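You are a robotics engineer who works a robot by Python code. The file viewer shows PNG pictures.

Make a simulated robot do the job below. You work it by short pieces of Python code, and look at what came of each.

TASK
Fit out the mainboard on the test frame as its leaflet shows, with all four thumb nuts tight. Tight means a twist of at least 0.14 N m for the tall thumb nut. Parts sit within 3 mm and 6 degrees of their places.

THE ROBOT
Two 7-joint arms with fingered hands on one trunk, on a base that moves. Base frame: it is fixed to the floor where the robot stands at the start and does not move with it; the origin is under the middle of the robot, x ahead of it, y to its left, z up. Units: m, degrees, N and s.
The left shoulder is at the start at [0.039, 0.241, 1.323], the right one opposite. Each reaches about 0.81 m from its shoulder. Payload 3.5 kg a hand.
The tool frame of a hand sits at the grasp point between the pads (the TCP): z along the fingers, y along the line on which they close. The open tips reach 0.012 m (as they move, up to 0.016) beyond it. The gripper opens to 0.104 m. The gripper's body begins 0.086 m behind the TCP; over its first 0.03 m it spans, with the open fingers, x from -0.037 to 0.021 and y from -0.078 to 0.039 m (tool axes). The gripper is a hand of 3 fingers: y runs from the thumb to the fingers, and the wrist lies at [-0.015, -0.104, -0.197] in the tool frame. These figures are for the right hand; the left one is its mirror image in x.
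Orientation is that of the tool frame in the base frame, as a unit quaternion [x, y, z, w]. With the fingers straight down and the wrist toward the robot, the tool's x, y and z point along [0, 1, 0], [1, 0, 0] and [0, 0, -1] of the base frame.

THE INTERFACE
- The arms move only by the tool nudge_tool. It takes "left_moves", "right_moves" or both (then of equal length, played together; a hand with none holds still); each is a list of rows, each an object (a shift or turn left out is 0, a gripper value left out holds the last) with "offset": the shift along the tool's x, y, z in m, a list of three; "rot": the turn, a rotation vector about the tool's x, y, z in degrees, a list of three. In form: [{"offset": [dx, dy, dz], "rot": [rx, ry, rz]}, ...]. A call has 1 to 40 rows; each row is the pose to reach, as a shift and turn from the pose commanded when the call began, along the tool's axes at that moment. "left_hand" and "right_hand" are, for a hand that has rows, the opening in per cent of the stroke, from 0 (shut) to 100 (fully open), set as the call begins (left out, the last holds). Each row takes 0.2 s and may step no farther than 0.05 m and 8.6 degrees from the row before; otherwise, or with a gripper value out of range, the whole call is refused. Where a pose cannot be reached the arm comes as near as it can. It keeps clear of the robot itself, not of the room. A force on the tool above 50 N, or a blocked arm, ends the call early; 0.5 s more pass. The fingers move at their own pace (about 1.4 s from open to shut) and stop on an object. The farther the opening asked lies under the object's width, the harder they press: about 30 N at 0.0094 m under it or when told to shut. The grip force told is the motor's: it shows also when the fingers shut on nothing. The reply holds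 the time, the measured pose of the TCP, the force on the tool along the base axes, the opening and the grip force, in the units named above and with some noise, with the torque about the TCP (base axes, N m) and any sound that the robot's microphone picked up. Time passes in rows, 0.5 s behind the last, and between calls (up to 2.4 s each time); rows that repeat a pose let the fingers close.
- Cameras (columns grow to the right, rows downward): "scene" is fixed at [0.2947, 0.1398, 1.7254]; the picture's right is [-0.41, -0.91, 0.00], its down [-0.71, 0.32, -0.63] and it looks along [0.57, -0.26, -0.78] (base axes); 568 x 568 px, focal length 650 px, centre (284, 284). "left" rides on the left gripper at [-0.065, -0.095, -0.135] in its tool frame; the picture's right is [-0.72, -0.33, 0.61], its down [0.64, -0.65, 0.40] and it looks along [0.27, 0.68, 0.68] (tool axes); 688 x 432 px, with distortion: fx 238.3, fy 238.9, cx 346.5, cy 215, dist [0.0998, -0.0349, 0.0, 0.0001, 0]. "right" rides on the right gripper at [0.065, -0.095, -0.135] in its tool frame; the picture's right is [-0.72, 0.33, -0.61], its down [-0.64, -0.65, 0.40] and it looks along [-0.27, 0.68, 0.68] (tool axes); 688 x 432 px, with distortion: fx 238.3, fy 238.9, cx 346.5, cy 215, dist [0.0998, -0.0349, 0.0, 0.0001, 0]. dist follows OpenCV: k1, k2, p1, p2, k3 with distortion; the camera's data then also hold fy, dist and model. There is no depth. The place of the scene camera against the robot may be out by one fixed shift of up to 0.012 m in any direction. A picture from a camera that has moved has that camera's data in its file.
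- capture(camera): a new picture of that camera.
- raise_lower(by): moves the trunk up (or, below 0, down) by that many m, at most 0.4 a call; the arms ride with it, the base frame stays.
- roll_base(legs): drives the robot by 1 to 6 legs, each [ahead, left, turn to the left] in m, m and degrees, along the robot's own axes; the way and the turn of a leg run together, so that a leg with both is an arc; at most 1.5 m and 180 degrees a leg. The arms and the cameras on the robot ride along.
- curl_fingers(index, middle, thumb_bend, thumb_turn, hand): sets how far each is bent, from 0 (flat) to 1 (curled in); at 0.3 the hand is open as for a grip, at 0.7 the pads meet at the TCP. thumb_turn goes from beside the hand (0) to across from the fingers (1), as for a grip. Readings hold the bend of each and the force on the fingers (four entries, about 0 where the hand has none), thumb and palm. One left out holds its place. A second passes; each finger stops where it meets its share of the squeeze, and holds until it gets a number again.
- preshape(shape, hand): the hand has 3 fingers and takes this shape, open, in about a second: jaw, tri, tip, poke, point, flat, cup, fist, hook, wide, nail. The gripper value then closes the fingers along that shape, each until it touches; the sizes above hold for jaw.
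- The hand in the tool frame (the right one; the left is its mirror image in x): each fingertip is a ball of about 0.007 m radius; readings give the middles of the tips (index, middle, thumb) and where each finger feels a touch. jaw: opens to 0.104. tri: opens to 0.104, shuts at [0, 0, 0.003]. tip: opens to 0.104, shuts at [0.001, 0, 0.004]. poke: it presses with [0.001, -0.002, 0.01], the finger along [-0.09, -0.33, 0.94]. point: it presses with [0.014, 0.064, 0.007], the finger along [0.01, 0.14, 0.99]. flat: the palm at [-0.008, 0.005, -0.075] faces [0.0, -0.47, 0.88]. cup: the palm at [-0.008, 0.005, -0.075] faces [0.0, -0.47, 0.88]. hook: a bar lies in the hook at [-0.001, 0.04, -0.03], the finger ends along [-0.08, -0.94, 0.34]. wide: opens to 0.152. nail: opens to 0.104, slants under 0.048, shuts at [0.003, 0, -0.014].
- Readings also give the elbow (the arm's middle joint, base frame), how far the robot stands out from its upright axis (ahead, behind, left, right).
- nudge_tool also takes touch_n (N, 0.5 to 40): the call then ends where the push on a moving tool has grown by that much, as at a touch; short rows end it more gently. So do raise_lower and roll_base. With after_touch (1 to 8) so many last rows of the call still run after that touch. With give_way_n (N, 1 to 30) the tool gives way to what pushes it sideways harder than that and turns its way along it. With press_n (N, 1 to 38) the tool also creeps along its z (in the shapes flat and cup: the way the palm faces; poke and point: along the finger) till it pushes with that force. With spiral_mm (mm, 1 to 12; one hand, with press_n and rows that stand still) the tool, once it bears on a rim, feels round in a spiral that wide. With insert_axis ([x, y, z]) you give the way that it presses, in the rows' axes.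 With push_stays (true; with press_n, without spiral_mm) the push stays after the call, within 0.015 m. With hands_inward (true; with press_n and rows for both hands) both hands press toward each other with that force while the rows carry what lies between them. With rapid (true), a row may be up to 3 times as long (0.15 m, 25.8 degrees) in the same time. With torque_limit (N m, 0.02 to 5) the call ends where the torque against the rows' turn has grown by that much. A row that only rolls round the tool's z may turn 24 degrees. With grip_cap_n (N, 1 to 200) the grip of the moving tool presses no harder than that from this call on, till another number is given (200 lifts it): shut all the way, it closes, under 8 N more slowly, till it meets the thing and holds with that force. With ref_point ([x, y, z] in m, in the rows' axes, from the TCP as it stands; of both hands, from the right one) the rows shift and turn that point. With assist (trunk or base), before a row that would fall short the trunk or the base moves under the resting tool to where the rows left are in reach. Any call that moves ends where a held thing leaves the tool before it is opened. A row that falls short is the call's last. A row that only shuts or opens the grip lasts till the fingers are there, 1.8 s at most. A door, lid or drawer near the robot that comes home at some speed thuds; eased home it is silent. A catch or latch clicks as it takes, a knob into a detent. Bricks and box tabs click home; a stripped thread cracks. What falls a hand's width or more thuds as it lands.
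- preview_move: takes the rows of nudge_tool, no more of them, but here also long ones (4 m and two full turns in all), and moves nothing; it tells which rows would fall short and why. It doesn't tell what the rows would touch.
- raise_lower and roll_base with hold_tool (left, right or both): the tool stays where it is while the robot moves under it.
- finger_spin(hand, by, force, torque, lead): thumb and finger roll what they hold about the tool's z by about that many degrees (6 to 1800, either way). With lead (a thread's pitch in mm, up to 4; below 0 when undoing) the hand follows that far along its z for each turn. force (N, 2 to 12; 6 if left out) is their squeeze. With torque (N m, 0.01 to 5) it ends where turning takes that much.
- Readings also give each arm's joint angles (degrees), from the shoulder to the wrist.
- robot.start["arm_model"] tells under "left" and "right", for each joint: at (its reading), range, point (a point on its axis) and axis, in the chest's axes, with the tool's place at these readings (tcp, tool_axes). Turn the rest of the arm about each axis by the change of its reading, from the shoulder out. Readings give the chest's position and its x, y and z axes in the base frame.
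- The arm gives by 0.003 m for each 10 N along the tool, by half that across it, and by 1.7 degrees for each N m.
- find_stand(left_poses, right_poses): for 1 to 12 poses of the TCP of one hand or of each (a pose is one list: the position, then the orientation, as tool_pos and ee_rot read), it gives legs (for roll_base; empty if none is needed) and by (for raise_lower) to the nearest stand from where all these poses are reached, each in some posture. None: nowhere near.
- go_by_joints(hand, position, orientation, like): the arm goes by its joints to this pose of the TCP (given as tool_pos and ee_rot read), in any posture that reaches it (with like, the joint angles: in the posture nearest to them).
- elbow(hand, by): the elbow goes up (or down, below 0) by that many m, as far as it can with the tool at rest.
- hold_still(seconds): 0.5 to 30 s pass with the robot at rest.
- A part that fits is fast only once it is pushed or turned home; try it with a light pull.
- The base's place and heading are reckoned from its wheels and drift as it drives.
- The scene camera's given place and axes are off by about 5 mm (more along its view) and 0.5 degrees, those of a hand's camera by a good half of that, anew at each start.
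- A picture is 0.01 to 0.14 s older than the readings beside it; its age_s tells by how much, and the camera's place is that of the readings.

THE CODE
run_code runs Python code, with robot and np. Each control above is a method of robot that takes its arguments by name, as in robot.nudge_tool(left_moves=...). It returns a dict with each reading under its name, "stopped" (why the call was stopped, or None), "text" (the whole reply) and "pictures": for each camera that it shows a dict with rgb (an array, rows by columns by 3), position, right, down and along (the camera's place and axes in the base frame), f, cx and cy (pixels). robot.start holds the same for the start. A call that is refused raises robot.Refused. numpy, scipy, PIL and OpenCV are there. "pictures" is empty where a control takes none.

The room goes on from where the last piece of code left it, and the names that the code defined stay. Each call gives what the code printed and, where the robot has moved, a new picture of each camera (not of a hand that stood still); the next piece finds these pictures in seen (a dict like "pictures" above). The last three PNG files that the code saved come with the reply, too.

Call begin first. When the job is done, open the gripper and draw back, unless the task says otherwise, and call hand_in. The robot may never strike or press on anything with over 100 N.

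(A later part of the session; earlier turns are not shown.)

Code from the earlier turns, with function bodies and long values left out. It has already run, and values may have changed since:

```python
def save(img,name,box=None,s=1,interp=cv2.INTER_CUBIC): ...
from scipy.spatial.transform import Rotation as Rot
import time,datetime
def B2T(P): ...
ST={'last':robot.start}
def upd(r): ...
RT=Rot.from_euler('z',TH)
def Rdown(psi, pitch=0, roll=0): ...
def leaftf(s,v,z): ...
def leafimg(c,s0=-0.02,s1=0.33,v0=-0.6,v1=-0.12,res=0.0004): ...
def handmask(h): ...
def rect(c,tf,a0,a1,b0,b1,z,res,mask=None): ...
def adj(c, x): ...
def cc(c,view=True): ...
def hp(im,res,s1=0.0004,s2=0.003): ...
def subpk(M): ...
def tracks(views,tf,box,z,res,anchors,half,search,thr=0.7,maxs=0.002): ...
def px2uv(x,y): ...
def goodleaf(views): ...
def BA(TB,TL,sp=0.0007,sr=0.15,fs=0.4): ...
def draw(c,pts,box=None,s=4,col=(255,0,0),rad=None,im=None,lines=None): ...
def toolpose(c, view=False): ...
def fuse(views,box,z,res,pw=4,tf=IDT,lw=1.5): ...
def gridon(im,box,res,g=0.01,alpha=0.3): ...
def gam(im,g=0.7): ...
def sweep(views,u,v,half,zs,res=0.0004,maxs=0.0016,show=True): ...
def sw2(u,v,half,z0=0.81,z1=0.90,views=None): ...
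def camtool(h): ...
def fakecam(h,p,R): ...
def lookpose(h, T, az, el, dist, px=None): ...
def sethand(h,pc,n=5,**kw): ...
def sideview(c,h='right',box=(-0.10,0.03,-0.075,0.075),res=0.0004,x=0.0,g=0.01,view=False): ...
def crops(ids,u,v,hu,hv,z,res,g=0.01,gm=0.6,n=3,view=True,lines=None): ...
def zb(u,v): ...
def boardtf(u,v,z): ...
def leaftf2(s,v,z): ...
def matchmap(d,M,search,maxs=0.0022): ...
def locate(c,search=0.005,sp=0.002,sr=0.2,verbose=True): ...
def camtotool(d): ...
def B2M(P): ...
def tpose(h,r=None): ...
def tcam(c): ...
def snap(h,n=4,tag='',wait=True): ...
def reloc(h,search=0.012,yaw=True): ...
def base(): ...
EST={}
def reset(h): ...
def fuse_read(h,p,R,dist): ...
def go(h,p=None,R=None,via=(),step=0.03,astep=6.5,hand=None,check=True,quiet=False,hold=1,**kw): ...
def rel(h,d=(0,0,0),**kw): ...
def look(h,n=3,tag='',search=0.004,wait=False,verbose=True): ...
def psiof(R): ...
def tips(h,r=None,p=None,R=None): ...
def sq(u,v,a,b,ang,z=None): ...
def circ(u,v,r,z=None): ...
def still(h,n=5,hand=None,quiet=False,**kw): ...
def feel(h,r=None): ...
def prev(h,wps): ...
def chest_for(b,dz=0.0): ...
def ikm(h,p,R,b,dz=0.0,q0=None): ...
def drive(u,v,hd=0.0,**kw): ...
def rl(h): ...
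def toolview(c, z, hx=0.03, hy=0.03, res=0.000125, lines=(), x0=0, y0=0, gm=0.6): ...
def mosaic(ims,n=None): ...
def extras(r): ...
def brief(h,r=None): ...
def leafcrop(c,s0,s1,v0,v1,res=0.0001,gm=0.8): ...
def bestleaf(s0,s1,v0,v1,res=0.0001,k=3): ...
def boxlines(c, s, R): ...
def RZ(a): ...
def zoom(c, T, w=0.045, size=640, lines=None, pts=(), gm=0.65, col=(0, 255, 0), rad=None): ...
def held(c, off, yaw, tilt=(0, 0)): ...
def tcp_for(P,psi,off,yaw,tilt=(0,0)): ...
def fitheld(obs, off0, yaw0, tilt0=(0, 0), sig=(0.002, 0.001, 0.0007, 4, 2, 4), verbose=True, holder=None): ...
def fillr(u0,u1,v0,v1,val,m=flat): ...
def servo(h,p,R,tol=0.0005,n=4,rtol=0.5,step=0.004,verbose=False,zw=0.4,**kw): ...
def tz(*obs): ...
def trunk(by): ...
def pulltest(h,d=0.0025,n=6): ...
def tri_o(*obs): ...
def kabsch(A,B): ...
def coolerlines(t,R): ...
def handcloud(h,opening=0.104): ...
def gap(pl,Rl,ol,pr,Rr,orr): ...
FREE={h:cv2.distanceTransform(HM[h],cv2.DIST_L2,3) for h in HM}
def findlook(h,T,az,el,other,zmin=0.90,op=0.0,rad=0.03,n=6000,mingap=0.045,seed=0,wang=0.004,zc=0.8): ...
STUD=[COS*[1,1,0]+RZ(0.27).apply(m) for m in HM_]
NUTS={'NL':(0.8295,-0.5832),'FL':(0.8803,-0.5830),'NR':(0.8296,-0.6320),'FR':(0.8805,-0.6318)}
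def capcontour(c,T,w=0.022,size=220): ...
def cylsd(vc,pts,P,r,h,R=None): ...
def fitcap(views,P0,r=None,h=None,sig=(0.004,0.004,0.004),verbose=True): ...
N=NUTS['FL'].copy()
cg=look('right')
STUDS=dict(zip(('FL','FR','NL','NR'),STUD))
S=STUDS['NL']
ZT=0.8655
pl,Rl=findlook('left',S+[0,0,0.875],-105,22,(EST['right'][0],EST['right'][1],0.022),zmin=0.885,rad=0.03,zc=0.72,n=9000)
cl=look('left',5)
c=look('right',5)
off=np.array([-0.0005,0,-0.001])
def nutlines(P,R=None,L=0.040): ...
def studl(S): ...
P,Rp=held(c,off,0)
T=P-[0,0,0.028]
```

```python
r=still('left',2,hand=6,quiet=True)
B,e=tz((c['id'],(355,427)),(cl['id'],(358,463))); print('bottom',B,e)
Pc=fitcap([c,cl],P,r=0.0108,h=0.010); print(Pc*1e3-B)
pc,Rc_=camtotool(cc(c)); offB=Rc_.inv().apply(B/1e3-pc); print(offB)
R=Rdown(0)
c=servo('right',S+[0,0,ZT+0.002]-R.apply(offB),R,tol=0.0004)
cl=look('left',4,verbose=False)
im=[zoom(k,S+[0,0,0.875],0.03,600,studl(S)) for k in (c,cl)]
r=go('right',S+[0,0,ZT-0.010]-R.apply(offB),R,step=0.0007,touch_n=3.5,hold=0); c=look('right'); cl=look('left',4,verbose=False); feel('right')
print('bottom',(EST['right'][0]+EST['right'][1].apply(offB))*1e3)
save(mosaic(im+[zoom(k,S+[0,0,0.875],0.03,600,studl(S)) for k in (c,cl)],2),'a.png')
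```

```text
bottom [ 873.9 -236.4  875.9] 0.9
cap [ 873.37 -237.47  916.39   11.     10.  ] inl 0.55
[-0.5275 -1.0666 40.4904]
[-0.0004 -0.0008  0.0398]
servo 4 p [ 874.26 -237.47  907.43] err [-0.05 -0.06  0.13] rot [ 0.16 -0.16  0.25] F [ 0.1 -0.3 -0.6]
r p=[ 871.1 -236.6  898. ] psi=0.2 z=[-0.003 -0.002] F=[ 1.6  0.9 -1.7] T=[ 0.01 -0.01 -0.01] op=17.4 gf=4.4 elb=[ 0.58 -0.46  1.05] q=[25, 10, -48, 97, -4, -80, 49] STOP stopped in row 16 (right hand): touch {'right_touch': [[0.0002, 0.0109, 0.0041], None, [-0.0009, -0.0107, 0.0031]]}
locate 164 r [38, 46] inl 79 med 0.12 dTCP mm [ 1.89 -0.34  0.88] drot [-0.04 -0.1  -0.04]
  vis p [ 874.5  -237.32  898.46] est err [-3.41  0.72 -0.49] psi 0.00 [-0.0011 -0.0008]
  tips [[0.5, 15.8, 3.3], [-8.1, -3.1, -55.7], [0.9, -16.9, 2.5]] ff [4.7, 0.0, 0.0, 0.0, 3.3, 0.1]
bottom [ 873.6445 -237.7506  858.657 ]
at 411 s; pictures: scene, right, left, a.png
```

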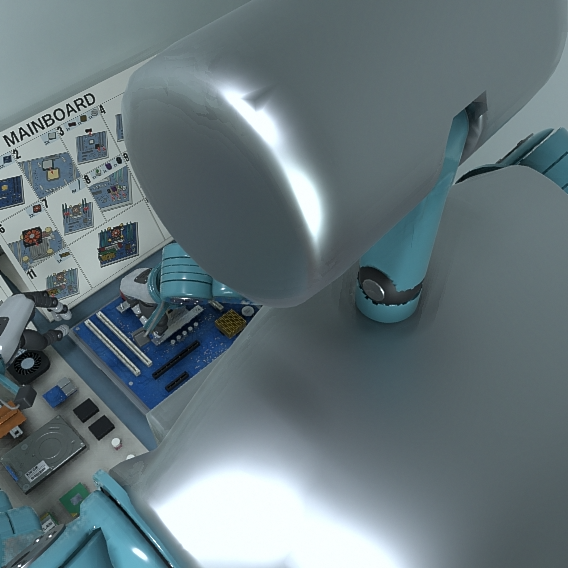

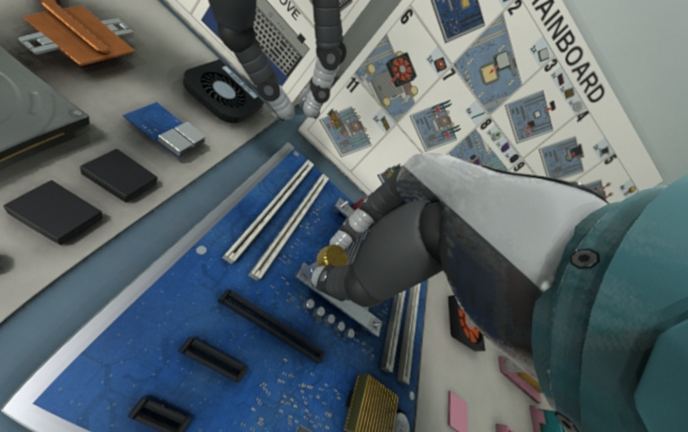

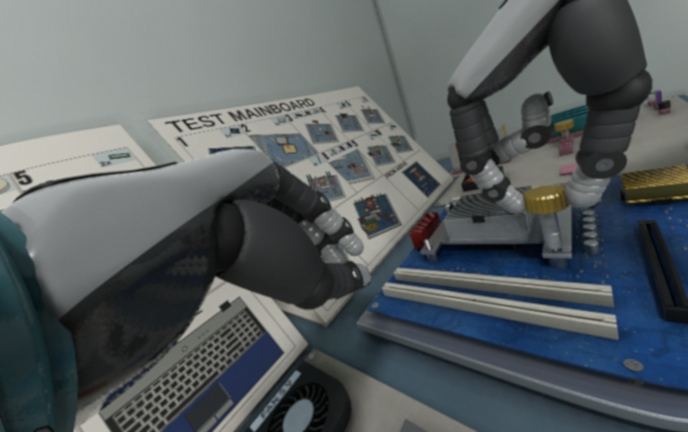

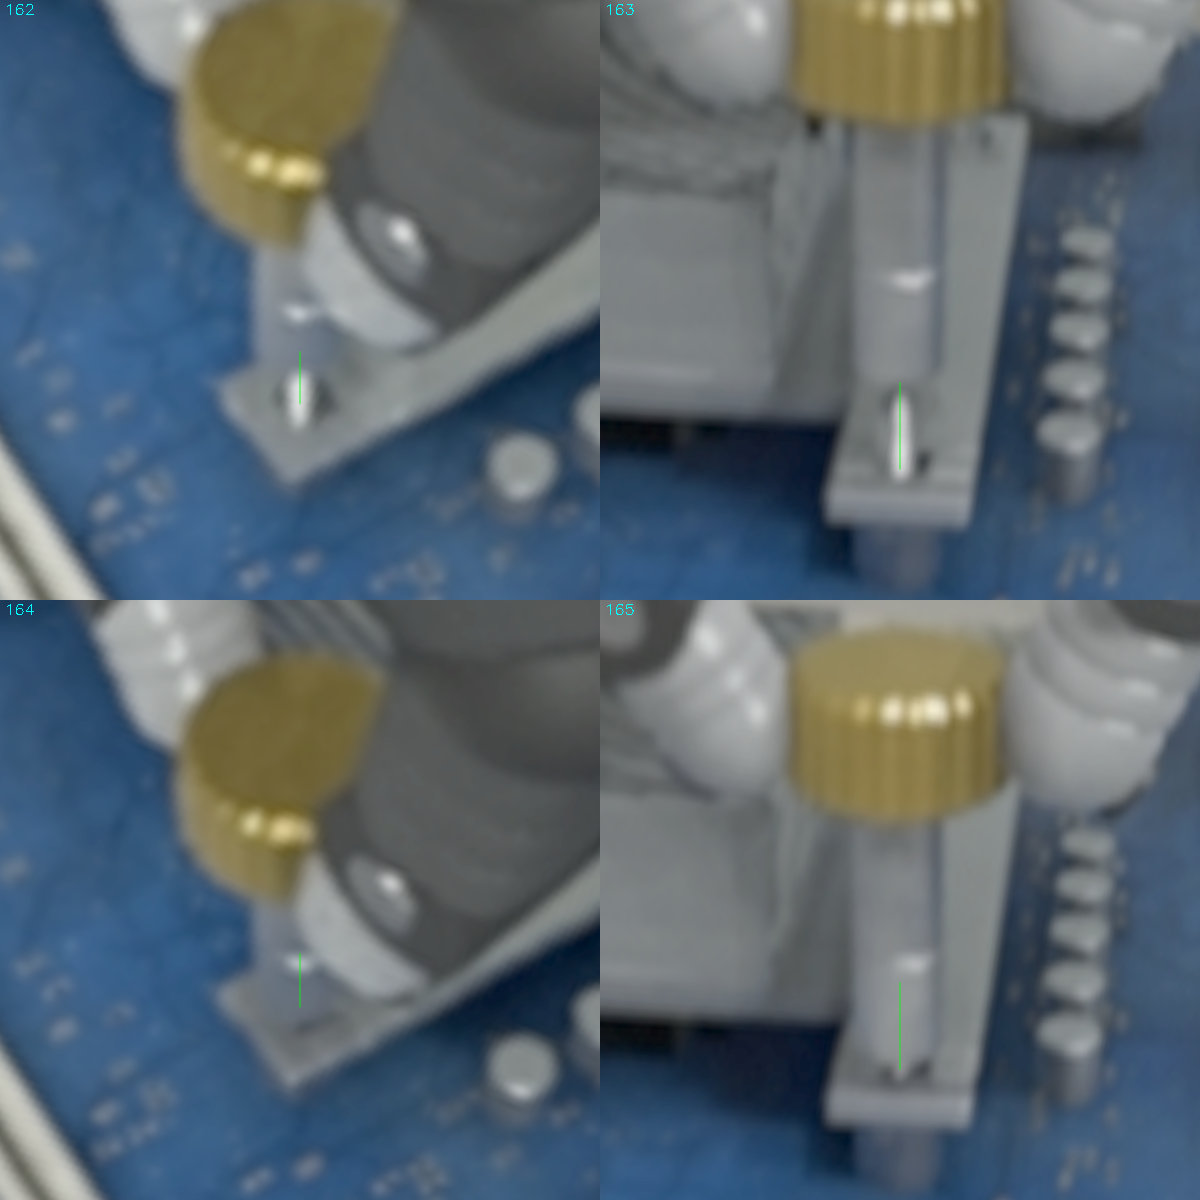

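```python
def captop(S,zguess,cl=None):
    cl=cl or look('left',4,verbose=False); Pc=fitcap([cl],S+[0,0,zguess],r=0.0108,h=0.010,sig=(0.0002,0.0002,0.005),verbose=False); return Pc[2],cl
z0,cl0=captop(S,0.899,cl); print('top',z0)
r=upd(robot.finger_spin(hand='right',by=360,force=6,torque=0.1,lead=0.7)); reset('right'); print(brief('right',r)); feel('right')
z1,cl=captop(S,0.899); print('top',z1); c=look('right')
save(mosaic([zoom(k,S+[0,0,0.877],0.03,600,studl(S)) for k in (c,cl)],2),'a.png')
```

```text
top 0.8992238301559098
r p=[ 871.6 -237.4  898.7] psi=0.2 z=[-0.003 -0.002] F=[ 1.4 -0.6 -0.1] T=[-0.01  0.   -0.04] op=24.2 gf=0.1 elb=[ 0.58 -0.46  1.05] q=[25, 10, -48, 97, -4, -80, 49] {'fingers rolled': 360.0, 'strokes': 9}
  tips [[7.1, 18.8, 3.9], [-7.5, -2.9, -48.3], [-6.4, -20.1, 3.4]] ff [0.0, 0.1, 0.0, 0.0, 0.0, 0.1]
top 0.8984959535988819
locate 167 r [37, 47] inl 79 med 0.13 dTCP mm [ 2.06  0.05 -1.74] drot [ 0.   -0.05 -0.09]
  vis p [ 874.24 -238.05  898.47] est err [-2.6   0.61  0.2 ] psi -0.02 [-0.001 -0.001]
at 429 s; pictures: scene, right, a.png
```

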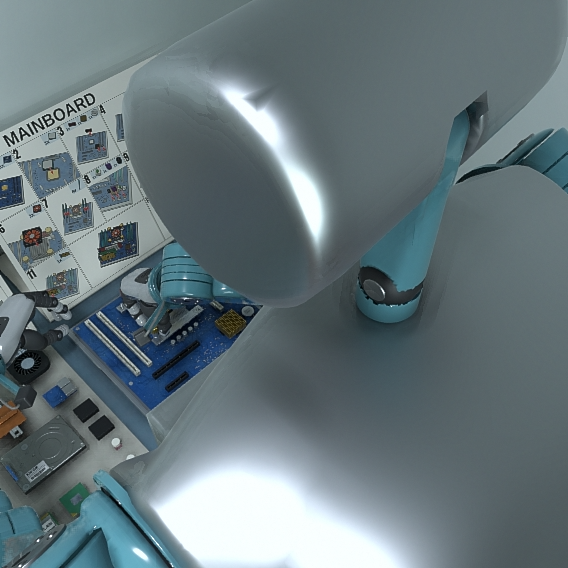

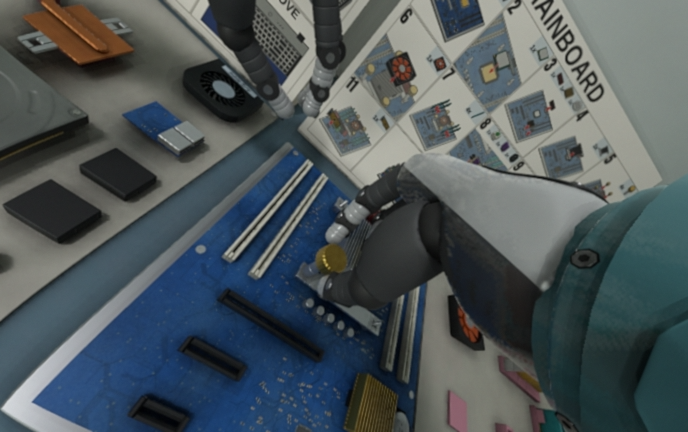

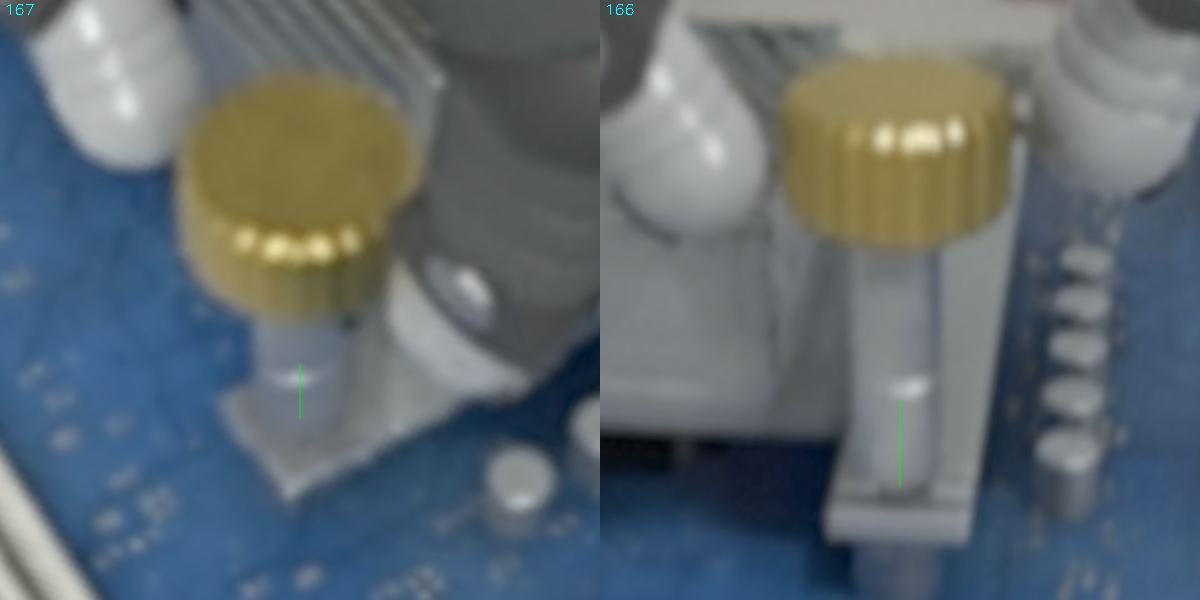

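```python
for i in range(2):
    t0=time.time(); r=upd(robot.finger_spin(hand='right',by=1080,force=7,torque=0.1,lead=0.7)); reset('right'); print(brief('right',r),time.time()-t0)
    z1,cl=captop(S,0.897); print('top',z1)
    if r['stopped'] or r['fingers rolled']<1000: break
print(r['text'][-600:]); c=look('right')
save(mosaic([zoom(k,S+[0,0,0.877],0.03,600,studl(S)) for k in (c,cl)],2),'a.png')
```

```text
r p=[ 872.  -237.6  896. ] psi=33.6 z=[-0.014 -0.005] F=[-0.2 -0.8 -0.9] T=[ 0.01 -0.   -0.05] op=22.2 gf=0.1 elb=[ 0.71 -0.55  1.21] q=[70, 28, -104, 96, 31, -44, 61] STOP the twist at the wrist rose to the torque asked for {'fingers rolled': 893.0, 'strokes': 22} meanF=[ 0.1 -0.2  0.2] 80.86907815933228
top 0.8966430383813084
orces: [0.2, 0.1, 0.0, 0.0, 0.3, 0.1]
right_fingertips: [[0.0003, 0.017, 0.0021], [-0.0078, -0.0017, -0.0576], [-0.0027, -0.0183, 0.0035]]
right_joint angles: [70.0, 28.5, -104.4, 96.1, 31.8, -44.7, 61.1]
right_elbow: [0.8494, -0.2705, 1.2103]
trunk travel left (down, up): [-0.419, 0.335]
robot x, y, heading: [0.4493, -0.0301, 19.9]
stands out: [0.599, 0.24, 0.35, 0.428]
chest position: [0.4688, -0.0229, 1.3241]
chest axes: [[0.9388, 0.3403, -0.0522], [-0.3408, 0.9401, 0.0], [0.0491, 0.0178, 0.9986]]
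fingers rolled: 893.0
strokes: 22
stopped: the twist at the wrist rose to the torque asked for
locate 169 r [45, 17] inl 60 med 0.12 dTCP mm [ 1.67 -1.33  0.71] drot [ 0.02  0.04 -0.12]
  vis p [ 875.36 -237.89  895.65] est err [-3.35  0.32  0.32] psi 33.31 [-0.0119 -0.0008]
at 503 s; pictures: scene, right, a.png
```

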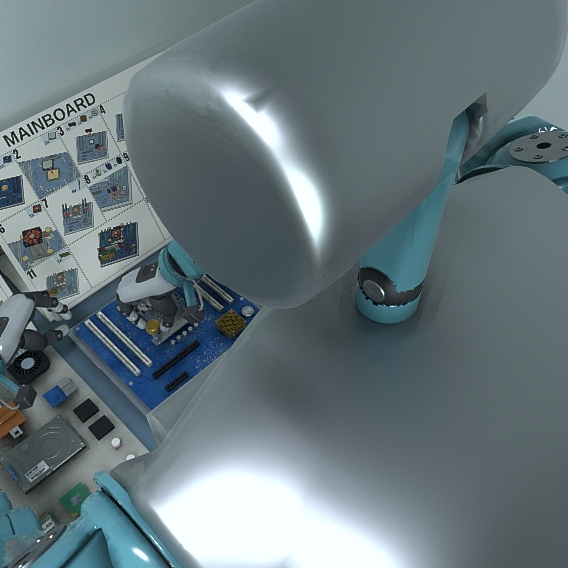

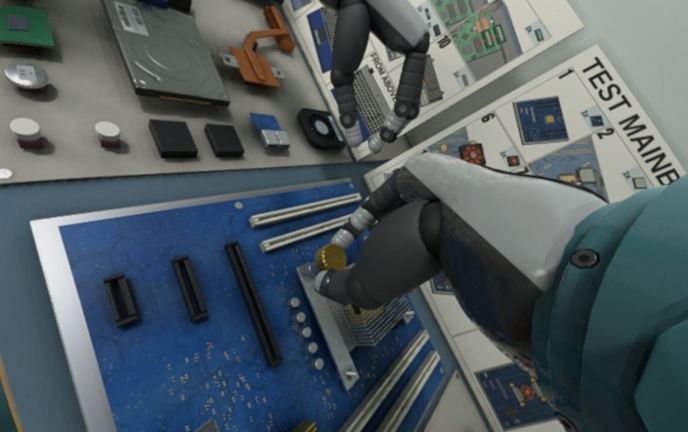

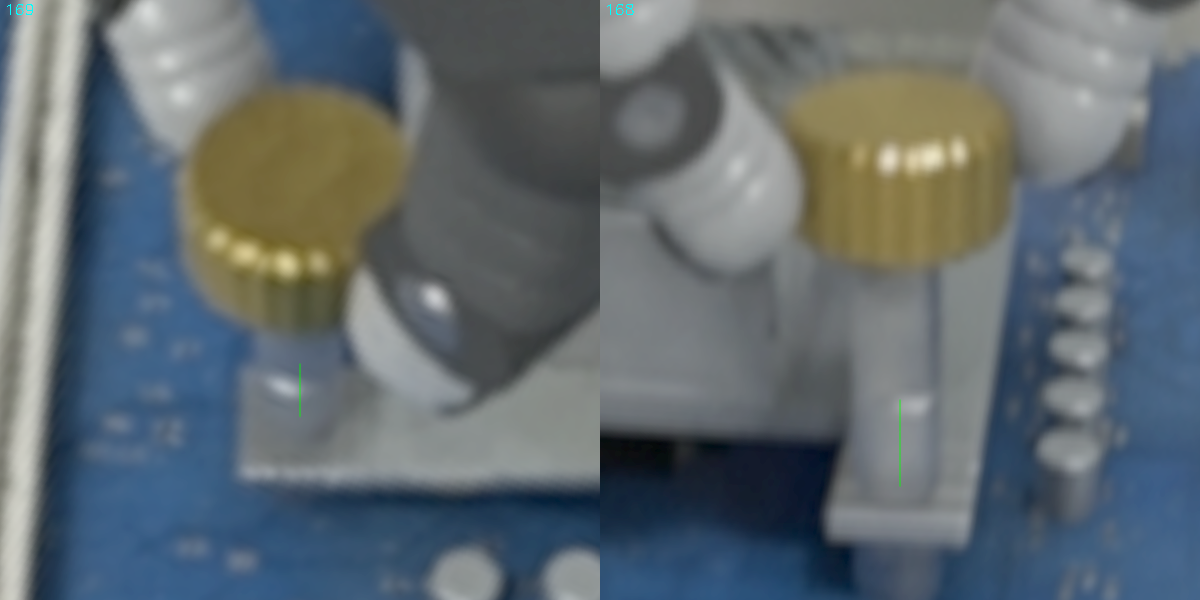

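```python
def meanT(h,n=8):
    T=[];F=[]
    for i in range(n):
        r=upd(robot.hold_still(seconds=0.5)); T.append(RT.inv().apply(r[h+'_torque'])); F.append(RT.inv().apply(r[h+'_ft_force']))
        if r.get('heard'): print('HEARD',r['heard'])
    return np.mean(T,0),np.std(T,0)/np.sqrt(n),np.mean(F,0)
Pn=S+[0,0,0.8955]
c=servo('right',Pn,Rdown(33),tol=0.0005,n=2)
T0,s,F=meanT('right',10); print('zero',T0,s,F)
r=still('right',6,hand=0,grip_cap_n=25)
T,s,F=meanT('right',6); print('gripped',T,F)
def turn(h,deg,**kw):
    r=upd(robot.nudge_tool(**{h+'_moves':[{'rot':[0,0,deg*k/2]} for k in (1,2,2)]},**kw))
    EST[h][1]=EST[h][1]*Rot.from_euler('z',deg,degrees=True)
    if r['stopped'] or r.get('heard'): print(brief(h,r))
    return r
tot=0
for i in range(10):
    r=turn('right',3); tot+=3; T,s,F=meanT('right',5); print(tot,'psi %.1f'%psiof(tpose('right')[1]),'Tz %.3f'%T[2],np.round(T[:2],2),np.round(F,1),ST['last']['right_finger forces'],np.round(np.array(ST['last']['right_fingertips'])[[0,2]]*1e3,1).tolist())
    if T[2]>0.17: break
```

```text
servo 2 p [ 873.92 -238.17  895.27] err [ 0.41 -0.35 -0.23] rot [-0.03 -0.04  0.3 ] F [ 1.4  0.6 -0.6]
zero [ 0.0097 -0.0025  0.002 ] [0.0063 0.0047 0.0073] [ 1.4795  1.299  -0.32  ]
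r p=[ 871.  -239.6  894.8] psi=33.4 z=[ 0.002 -0.004] F=[ 1.5 -1.9  0.7] T=[0.   0.01 0.  ] op=18.5 gf=11.2 elb=[ 0.71 -0.55  1.21] q=[69, 28, -104, 96, 29, -45, 62] {'right_touch': [[0.0, 0.0121, 0.0026], None, [-0.0006, -0.008, 0.0034]]} meanF=[ 0.3 -0.9  0. ]
  tips [[0.3, 16.1, 2.7], [-9.6, -3.3, -59.0], [0.0, -13.9, 3.2]] ff [11.1, 0.1, 0.1, 0.0, 12.4, 0.0]
gripped [0.0043 0.002  0.025 ] [-0.0049 -2.0405  0.1333]
3 psi 30.1 Tz 0.042 [-0.01 -0.03] [-0.4 -4.3 -0. ] [20.4, 0.1, 0.1, 0.0, 23.9, 0.0] [[1.9, 15.6, 2.7], [-0.8, -14.2, 2.8]]
6 psi 27.4 Tz 0.094 [-0.01 -0.01] [ 0.4 -5.6  0.7] [19.6, 0.0, 0.1, 0.0, 24.5, 0.0] [[1.9, 15.6, 2.7], [-0.5, -13.7, 3.0]]
9 psi 24.4 Tz 0.118 [ 0.   -0.04] [ 1.1 -5.7  0.1] [19.8, 0.1, 0.1, 0.1, 24.3, 0.0] [[1.9, 15.6, 2.7], [-0.5, -13.7, 3.0]]
12 psi 21.4 Tz 0.132 [-0.02 -0.02] [ 1.1 -5.3 -0. ] [18.9, 0.1, 0.0, 0.0, 23.8, 0.0] [[1.9, 15.6, 2.7], [2.4, -14.2, 3.3]]
15 psi 18.4 Tz 0.142 [-0.01  0.  ] [-0.9 -7.3  0.2] [18.4, 0.1, 0.1, 0.0, 24.9, 0.0] [[2.3, 15.1, 3.0], [0.6, -13.8, 3.0]]
18 psi 15.5 Tz 0.112 [-0.01  0.02] [ 0.3 -6.5  0.1] [19.5, 0.1, 0.0, 0.1, 23.8, 0.0] [[1.5, 15.2, 3.2], [0.6, -13.8, 3.0]]
21 psi 12.6 Tz 0.138 [-0.02  0.  ] [-0.3 -6.7  0.7] [19.3, 0.0, 0.0, 0.0, 24.9, 0.0] [[1.5, 15.2, 3.2], [1.0, -15.0, 3.1]]
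24 psi 9.6 Tz 0.158 [-0.04  0.04] [ 0.2 -6.5 -0.1] [19.8, 0.0, 0.0, 0.0, 24.7, 0.1] [[1.5, 15.2, 3.2], [1.0, -15.0, 3.1]]
27 psi 6.5 Tz 0.154 [-0.02  0.02] [ 1.2 -6.4  0.5] [20.5, 0.0, 0.0, 0.0, 23.6, 0.0] [[1.5, 15.2, 3.2], [1.0, -15.0, 3.1]]
30 psi 3.7 Tz 0.186 [-0.02 -0.  ] [-0.5 -6.5 -0.4] [19.6, 0.1, 0.0, 0.0, 24.7, 0.0] [[1.5, 15.2, 3.2], [1.0, -15.0, 3.1]]
at 546 s; pictures: scene, right
```

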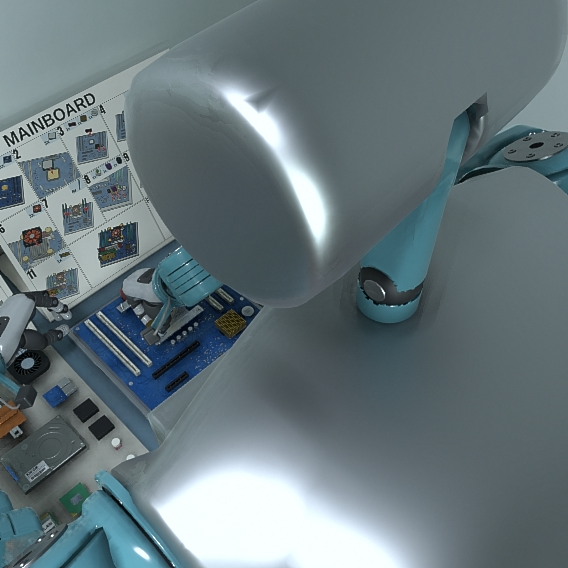

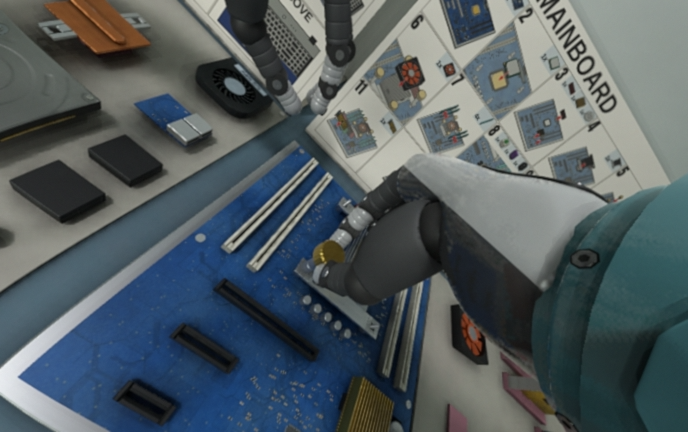

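```python
T,s,F=meanT('right',10); print(tot,'Tz %.3f +- %.3f'%(T[2],s[2]),F)
for i in range(3):
    r=turn('right',4); tot+=4; T,s,F=meanT('right',10); print(tot,'psi %.1f'%psiof(tpose('right')[1]),'Tz %.3f +- %.3f'%(T[2],s[2]),np.round(F,1),ST['last']['right_finger forces'])
    if T[2]>0.19: break
c=look('right'); z1,cl=captop(S,0.8965); print('top',z1)
save(mosaic([zoom(k,S+[0,0,0.877],0.03,600,studl(S)) for k in (c,cl)],2),'a.png')
```

```text
30 Tz 0.183 +- 0.006 [-0.5613 -6.3039  0.09  ]
34 psi -0.3 Tz 0.209 +- 0.007 [-0.5 -6.9 -0.1] [20.6, 0.0, 0.0, 0.0, 24.7, 0.1]
locate 172 r [38, 49] inl 80 med 0.12 dTCP mm [ 1.24  0.37 -0.68] drot [ 0.03 -0.03 -0.14]
  vis p [ 873.78 -241.42  894.97] est err [0.14 3.25 0.31] psi -0.57 [ 0.0026 -0.0058]
top 0.8963821722705496
at 557 s; pictures: scene, right, a.png
```

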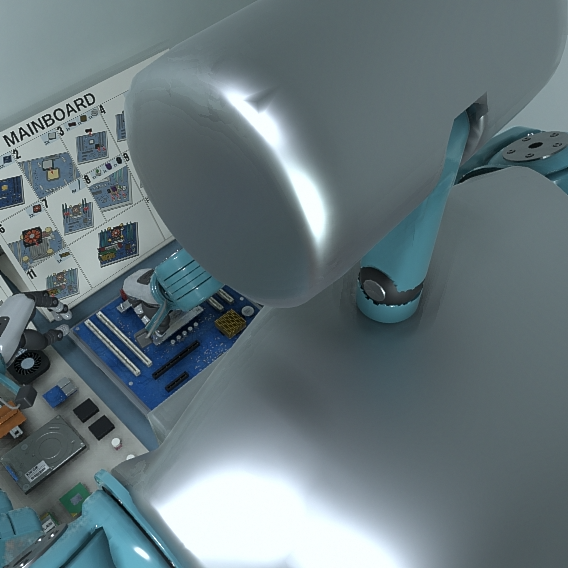

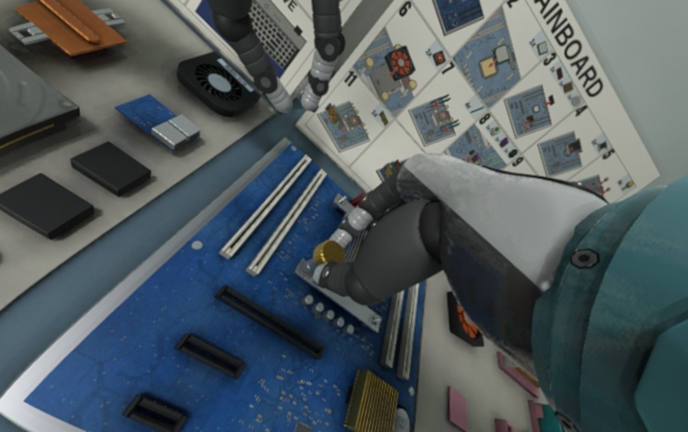

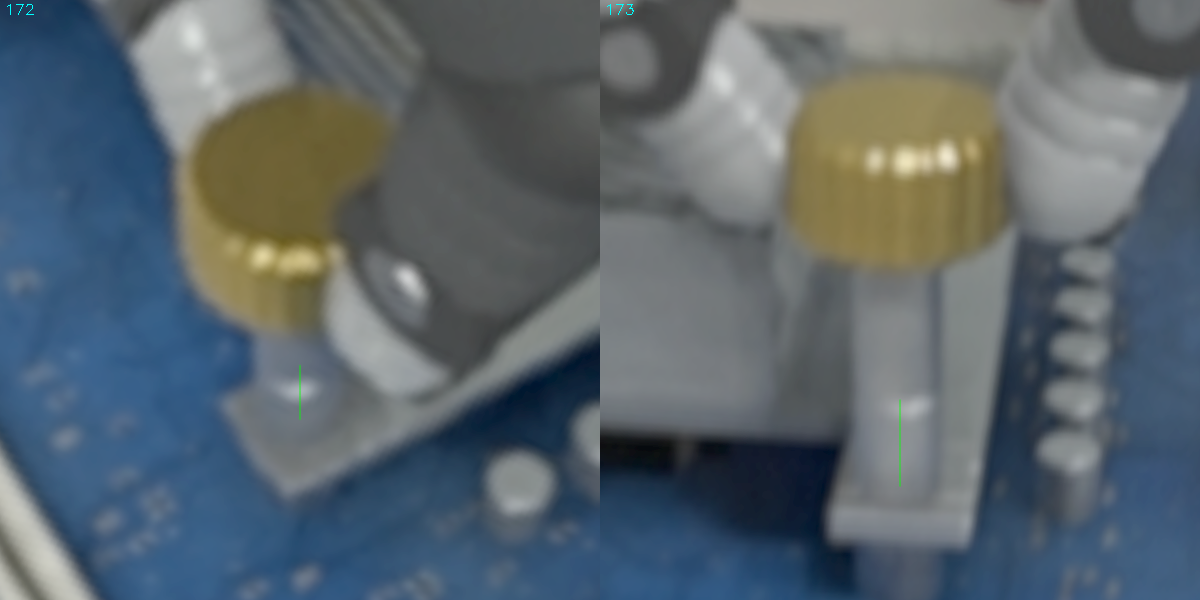

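```python
TORQ={'NL':0.205}
r=turn('right',-3); r=still('right',5,hand=30); c=look('right')
r=go('right',S+[0,0,0.94],Rdown(0),step=0.01)
r=upd(robot.elbow(hand='right',by=-0.1)); reset('right'); print(brief('right',r))
def picknut(k):
    N=NUTS[k].copy(); N[2]=0.8636
    r=go('right',N+[0,0,0.04],Rdown(0),via=[([0.88,-0.5,0.94],Rdown(0))],step=0.025,quiet=True); c1=look('right',verbose=False)
    c2=servo('right',N+[0,0,0.02],Rdown(0),tol=0.001,n=2)
    N=fitcap([c1,c2],N,r=0.0108,h=0.010,sig=(0.004,0.004,0.00005)); N[2]=0.8636
    im=[zoom(c2,N,0.04,500,nutlines(N))]
    r=go('right',N+[0,0,-0.001],Rdown(0),step=0.003,touch_n=4,hold=0,quiet=True); c=look('right',verbose=False)
    assert not r['stopped']
    if np.linalg.norm((EST['right'][0]-N-[0,0,-0.001])*[0.5,1,0.6])>0.0006: c=servo('right',N+[0,0,-0.001],Rdown(0),tol=0.0005,n=3)
    r=still('right',7,hand=0,grip_cap_n=8); cg=look('right',verbose=False)
    r=rel('right',(0,0,0.025),step=0.003,touch_n=5,hold=0); assert not r['stopped']
    r=go('right',[0.87,-0.56,0.94],Rdown(0),via=[(N+[0,0,0.06],Rdown(0))],step=0.015,quiet=True)
    return im+[zoom(cg,N-[0,0,0.015],0.035,500,nutlines(N))]
im=picknut('FR')
r=go('right',[0.86,-0.29,0.935],Rdown(0),step=0.02); cl=look('left',4); c=look('right',4)
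P,Rp=held(c,np.array([-0.0005,-0.0005,-0.001]),0); T=P-[0,0,0.022]
save(mosaic(im),'b.png')
save(mosaic([zoom(c,T,0.035,700,nutlines(P,Rp,0.041)),zoom(cl,T,0.035,700,nutlines(P,Rp,0.041))],2),'a.png')
```

```text
r p=[ 871.  -241.   894.8] psi=2.3 z=[ 0.004 -0.002] F=[-0.7  0.1  0.4] T=[ 0.01 -0.01 -0.02] op=32.7 gf=0.0 elb=[ 0.7  -0.52  1.17] q=[61, 23, -96, 97, 19, -72, 88] meanF=[-0.1 -1.1  0.1]
  tips [[1.0, 22.9, 4.2], [-8.3, -3.7, -46.6], [0.2, -23.9, 3.2]] ff [0.1, 0.0, 0.1, 0.0, 0.0, 0.0]
locate 174 r [38, 43] inl 79 med 0.12 dTCP mm [ 1.34 -0.02  0.62] drot [ 0.08 -0.06 -0.1 ]
  vis p [ 874.03 -241.01  894.82] est err [-0.25 -0.41  0.15] psi 2.08 [ 0.0057 -0.0019]
r p=[ 871.6 -235.7  941.1] psi=0.5 z=[-0.01  -0.003] F=[-0.2  0.2 -0.8] T=[-0.02 -0.02  0.01] op=32.7 gf=0.0 elb=[ 0.71 -0.52  1.19] q=[64, 23, -92, 103, 24, -79, 87]
r p=[ 871.7 -235.7  941.6] psi=0.5 z=[-0.013 -0.002] F=[ 0.1 -0.1  0. ] T=[-0.01  0.    0.04] op=32.7 gf=0.1 elb=[ 0.63 -0.49  1.09] q=[38, 16, -59, 103, 7, -87, 60]
servo 2 p [ 878.8  -630.76  884.17] err [-1.06  0.25  0.57] rot [-0.15 -0.09 -0.29] F [-0.3 -0.3  0.1]
cap [ 880.52 -631.76  863.6    11.     10.  ] inl 0.59
servo 3 p [ 880.16 -632.26  862.61] err [-0.36 -0.5   0.01] rot [-0.1  -0.15 -0.2 ] F [-0.2  0.3  0.6]
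r p=[ 879.1 -632.7  862.2] psi=-0.1 z=[-0.001 -0.006] F=[ 0.3 -0.  -0.2] T=[ 0.05 -0.01  0.01] op=19.1 gf=4.0 elb=[ 0.53 -0.69  1.18] q=[22, 62, -44, 83, 46, -32, 26] {'right_touch': [[0.0013, 0.0117, 0.0035], None, [-0.0003, -0.0101, 0.0027]]} meanF=[-0.   0.1  0. ]
  tips [[-0.2, 16.5, 4.1], [-8.1, -3.6, -55.9], [-0.3, -16.8, 3.0]] ff [3.3, 0.0, 0.0, 0.0, 3.4, 0.0]
r p=[ 879.1 -631.1  885.9] psi=-0.1 z=[-0.001 -0.006] F=[ 1.1 -0.1 -0.8] T=[ 0.01 -0.01  0.01] op=18.9 gf=3.5 elb=[ 0.52 -0.69  1.19] q=[22, 65, -43, 88, 47, -34, 28] {'right_touch': [[0.0009, 0.0121, 0.0035], None, [0.0, -0.01, 0.003]]}
r p=[ 858.8 -289.2  936.2] psi=0.3 z=[-0.004 -0.001] F=[-0.1  0.5 -0.4] T=[-0.   -0.01 -0.02] op=20.8 gf=3.3 elb=[ 0.61 -0.54  1.08] q=[33, 26, -55, 110, 8, -85, 58] {'right_touch': [[0.0014, 0.013, 0.0041], None, [-0.0003, -0.01, 0.0021]]}
locate 183 l [8, 5] inl 10 med 0.18 dTCP mm [ 0.73  0.08 -0.77] drot [ 0.1   0.12 -0.14]
  vis p [ 968.98 -139.7   904.69] est err [-0.09 -0.83 -0.09] psi -40.36 [ 0.0835 -0.6344]
locate 184 r [54, 56] inl 110 med 0.09 dTCP mm [ 2.5  -0.53 -0.64] drot [ 0.03  0.06 -0.15]
  vis p [ 860.83 -289.95  935.58] est err [-1.52  0.4   0.1 ] psi 0.11 [-0.0015  0.0017]
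at 582 s; pictures: scene, right, b.png, a.png
```

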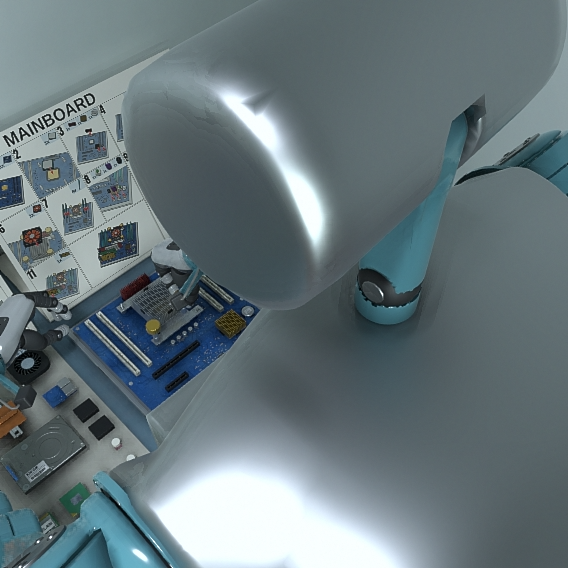

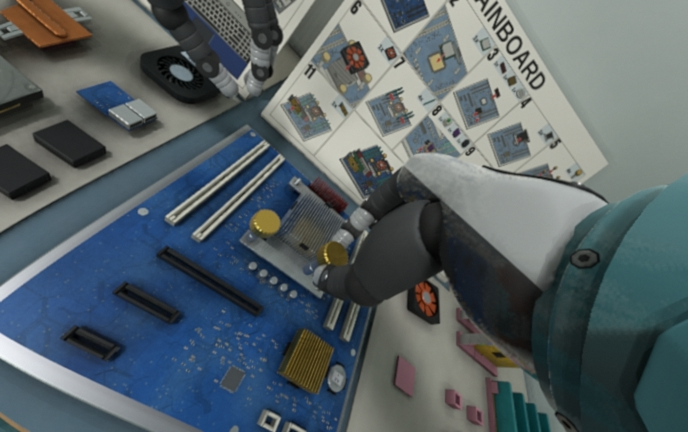

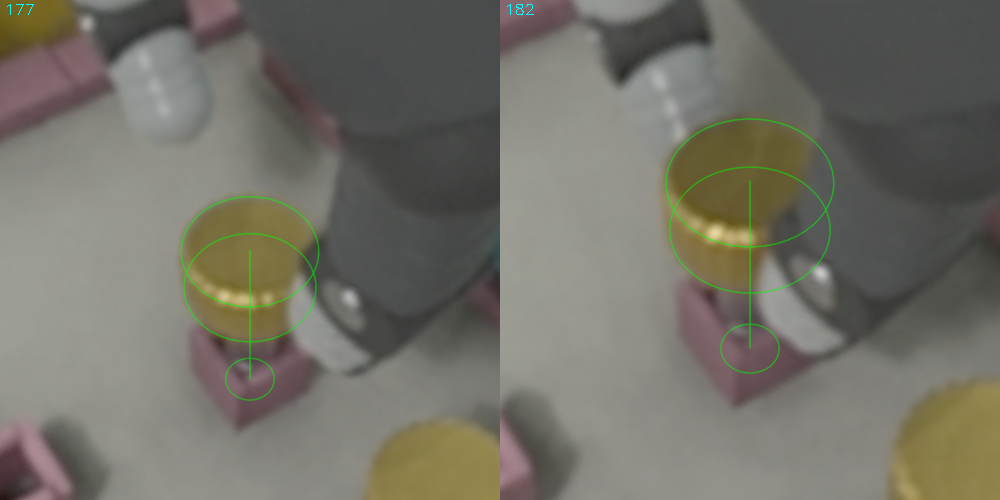

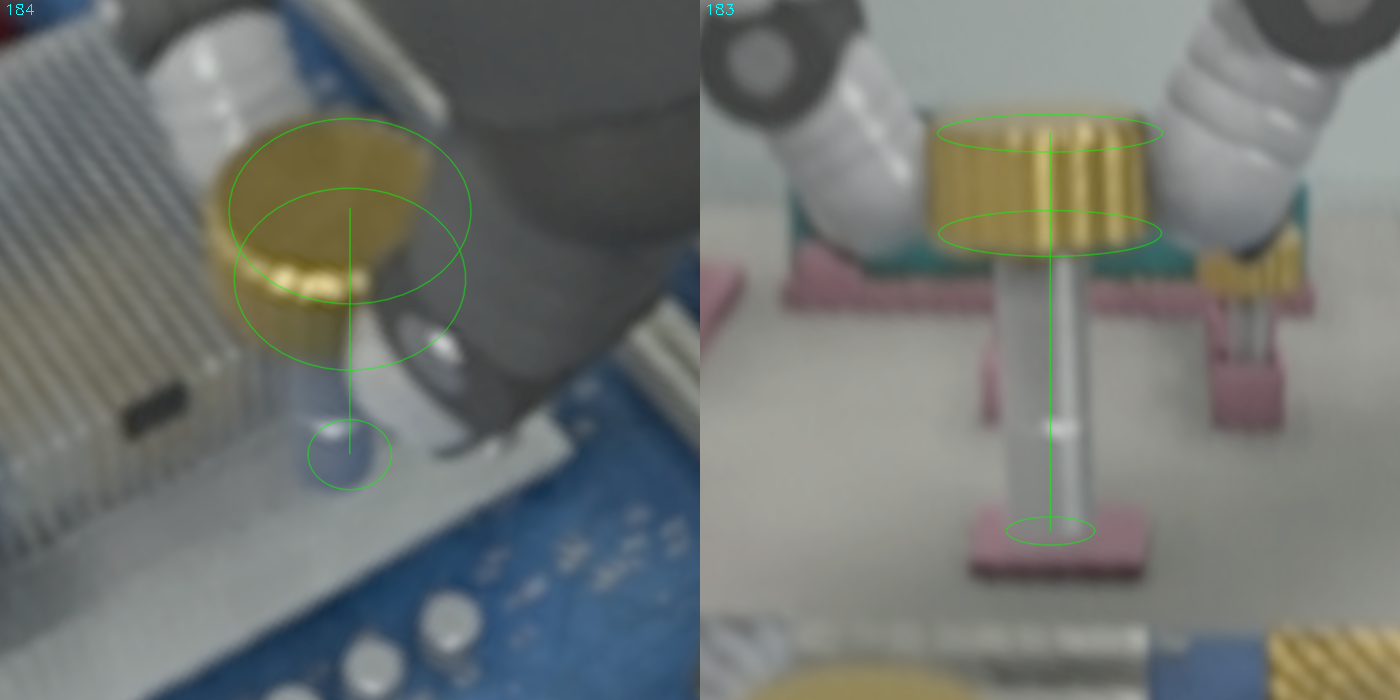

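```python
def placenut(key,c,cl,bR,bL,tR,tL,psi=0):
    global S
    S=STUDS[key]
    B,e=tz((c['id'],bR),(cl['id'],bL)); Tp,e2=tz((c['id'],tR),(cl['id'],tL)); pc,Rc_=camtotool(cc(c))
    oB=Rc_.inv().apply(B/1e3-pc); oT=Rc_.inv().apply(Tp/1e3-pc); print('bottom',oB*1e3,e,'top',oT*1e3,e2)
    ax=(oB-oT)/np.linalg.norm(oB-oT); w=np.cross(ax,[0,0,1.]); R=Rdown(psi)*Rot.from_rotvec(w*0.8)
    r=go('right',S+[0,0,ZT+0.012]-R.apply(oB),R,via=[([S[0],S[1],0.94],R)],step=0.02,quiet=True); look('right',verbose=False)
    c=servo('right',S+[0,0,ZT+0.002]-R.apply(oB),R,tol=0.0005)
    im=[zoom(c,S+[0,0,0.875],0.03,500,studl(S))]
    r=go('right',S+[0,0,ZT-0.010]-R.apply(oB),R,step=0.0007,touch_n=3.8,hold=0); c=look('right',verbose=False)
    b=EST['right'][0]+EST['right'][1].apply(oB); print('bottom',b*1e3,'stud',S*1e3)
    cl=look('left',3,verbose=False)
    return b,im+[zoom(k,S+[0,0,0.877],0.03,500,studl(S)) for k in (c,cl)]
b,im=placenut('FR',c,cl,(336,455),(352,527),(328,203),(338,126)); save(mosaic(im),'a.png')
```

```text
bottom [ 1.1915 -0.6645 38.984 ] 1.5 top [ 1.2569  0.4736 -1.8177] 0.7
servo 4 p [ 965.62 -321.87  906.57] err [-0.07  0.75  0.08] rot [0.04 0.06 0.19] F [-0.6 -0.2 -0.1]
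r p=[ 963.7 -322.7  897.9] psi=0.1 z=[0.023 0.002] F=[-0.2  0.2  2. ] T=[-0.01 -0.02 -0.04] op=16.2 gf=7.0 elb=[ 0.64 -0.52  1.11] q=[40, 22, -54, 83, 13, -65, 50] STOP stopped in row 18 (right hand): touch {'right_touch': [[0.0007, 0.0122, 0.004], None, [0.0001, -0.01, 0.0026]]}
bottom [ 966.2558 -321.5094  858.572 ] stud [ 965.8974 -321.3828    0.    ]
at 591 s; pictures: scene, right, a.png
```

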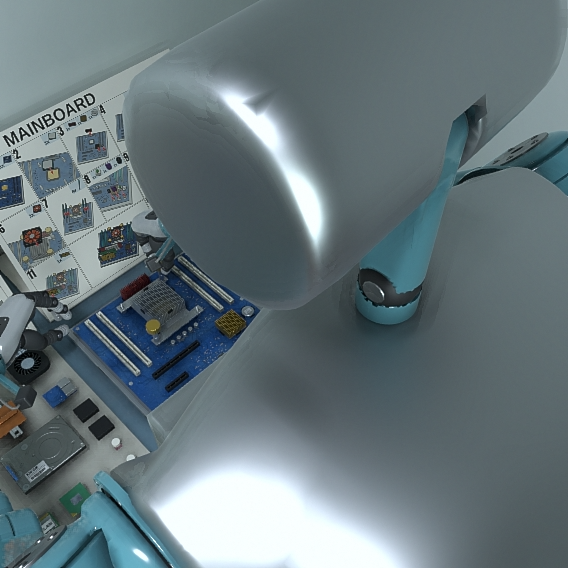

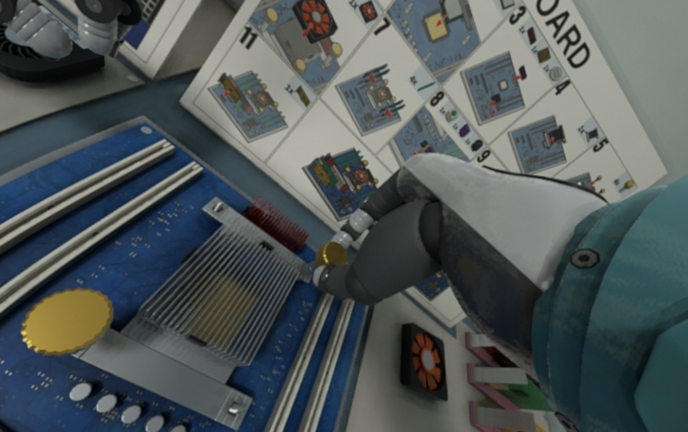

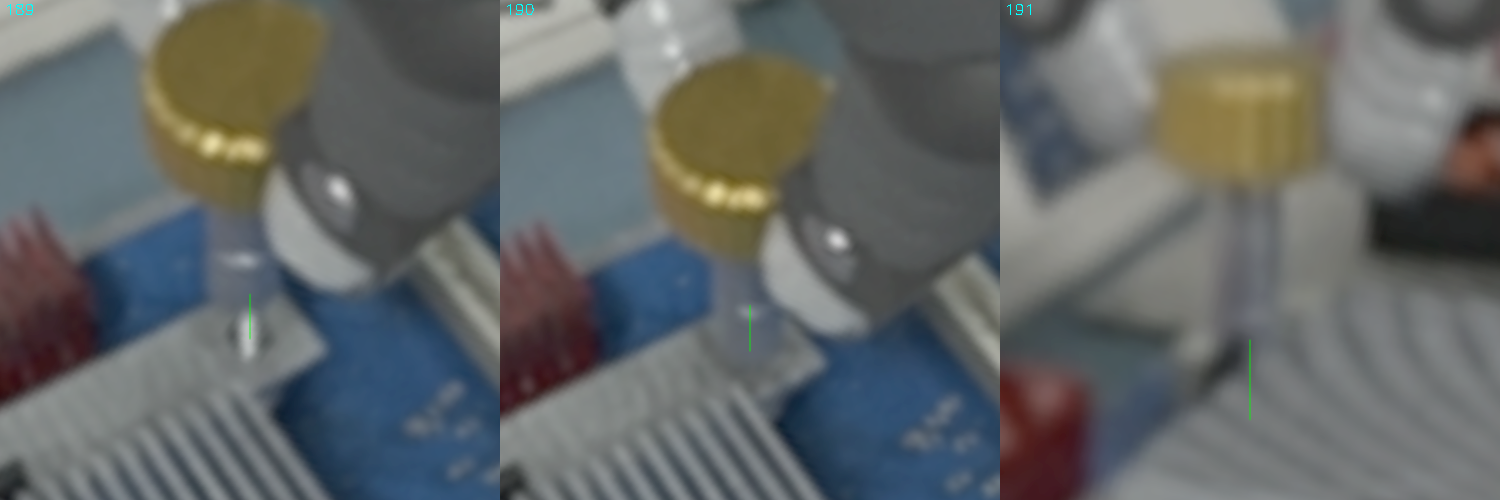

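```python
import inspect
r=upd(robot.finger_spin(hand='right',by=720,force=6,lead=0.7)); print(r['text']); reset('right')
c=look('right'); z,cl=captop(S,0.8985); print('top',z)
save(mosaic([zoom(k,S+[0,0,0.877],0.035,600,studl(S)) for k in (c,cl)]),'a.png')
```

```text
time: 625.1
left_tool_pos: [0.9576, 0.2021, 0.9074]
left_ee_rot: [0.804, 0.486, -0.021, 0.341]
left_ft_force: [-1.1, -0.3, 0.3]
left_torque: [0.0, 0.01, 0.0]
left_opening: 0.0068
left_grasp_force: 0.0
left_shape: jaw
left_bend: [0.68, 0.68, 0.67, 1.0]
left_finger forces: [0.0, 0.1, 0.0, 0.0, 0.0, 0.0]
left_fingertips: [[-0.006, 0.0096, 0.0046], [0.0108, 0.0102, 0.003], [-0.0006, -0.0109, 0.0026]]
left_joint angles: [35.0, 10.6, -25.7, 50.4, 100.6, -47.4, -69.0]
left_elbow: [0.5611, 0.3115, 1.0837]
right_tool_pos: [1.0157, 0.0282, 0.8951]
right_ee_rot: [0.576, 0.818, 0.009, 0.005]
right_ft_force: [0.1, -0.1, -0.5]
right_torque: [0.0, -0.01, 0.0]
right_opening: 0.0243
right_grasp_force: 0.2
right_shape: tip
right_bend: [0.6, 0.95, 0.64, 1.0]
right_finger forces: [0.0, 0.0, 0.0, 0.0, 0.0, 0.0]
right_fingertips: [[0.0062, 0.0193, 0.0039], [-0.0085, -0.003, -0.0508], [-0.0073, -0.0184, 0.0025]]
right_joint angles: [40.7, 22.2, -54.1, 82.8, 13.6, -64.9, 50.5]
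right_elbow: [0.7794, -0.2662, 1.1055]
trunk travel left (down, up): [-0.418, 0.336]
robot x, y, heading: [0.4493, -0.0301, 19.9]
stands out: [0.599, 0.24, 0.351, 0.41]
chest position: [0.4683, -0.0243, 1.3247]
chest axes: [[0.9388, 0.3403, -0.0527], [-0.3408, 0.9401, 0.0], [0.0495, 0.0179, 0.9986]]
fingers rolled: 720.0
strokes: 17
locate 192 r [17, 45] inl 59 med 0.07 dTCP mm [ 1.7  -0.34  0.66] drot [ 0.    0.07 -0.15]
  vis p [ 965.62 -323.39  895.22] est err [-2.52  0.91 -0.15] psi -0.11 [0.0243 0.0037]
top 0.8961017531008761
at 625 s; pictures: scene, right, a.png
```

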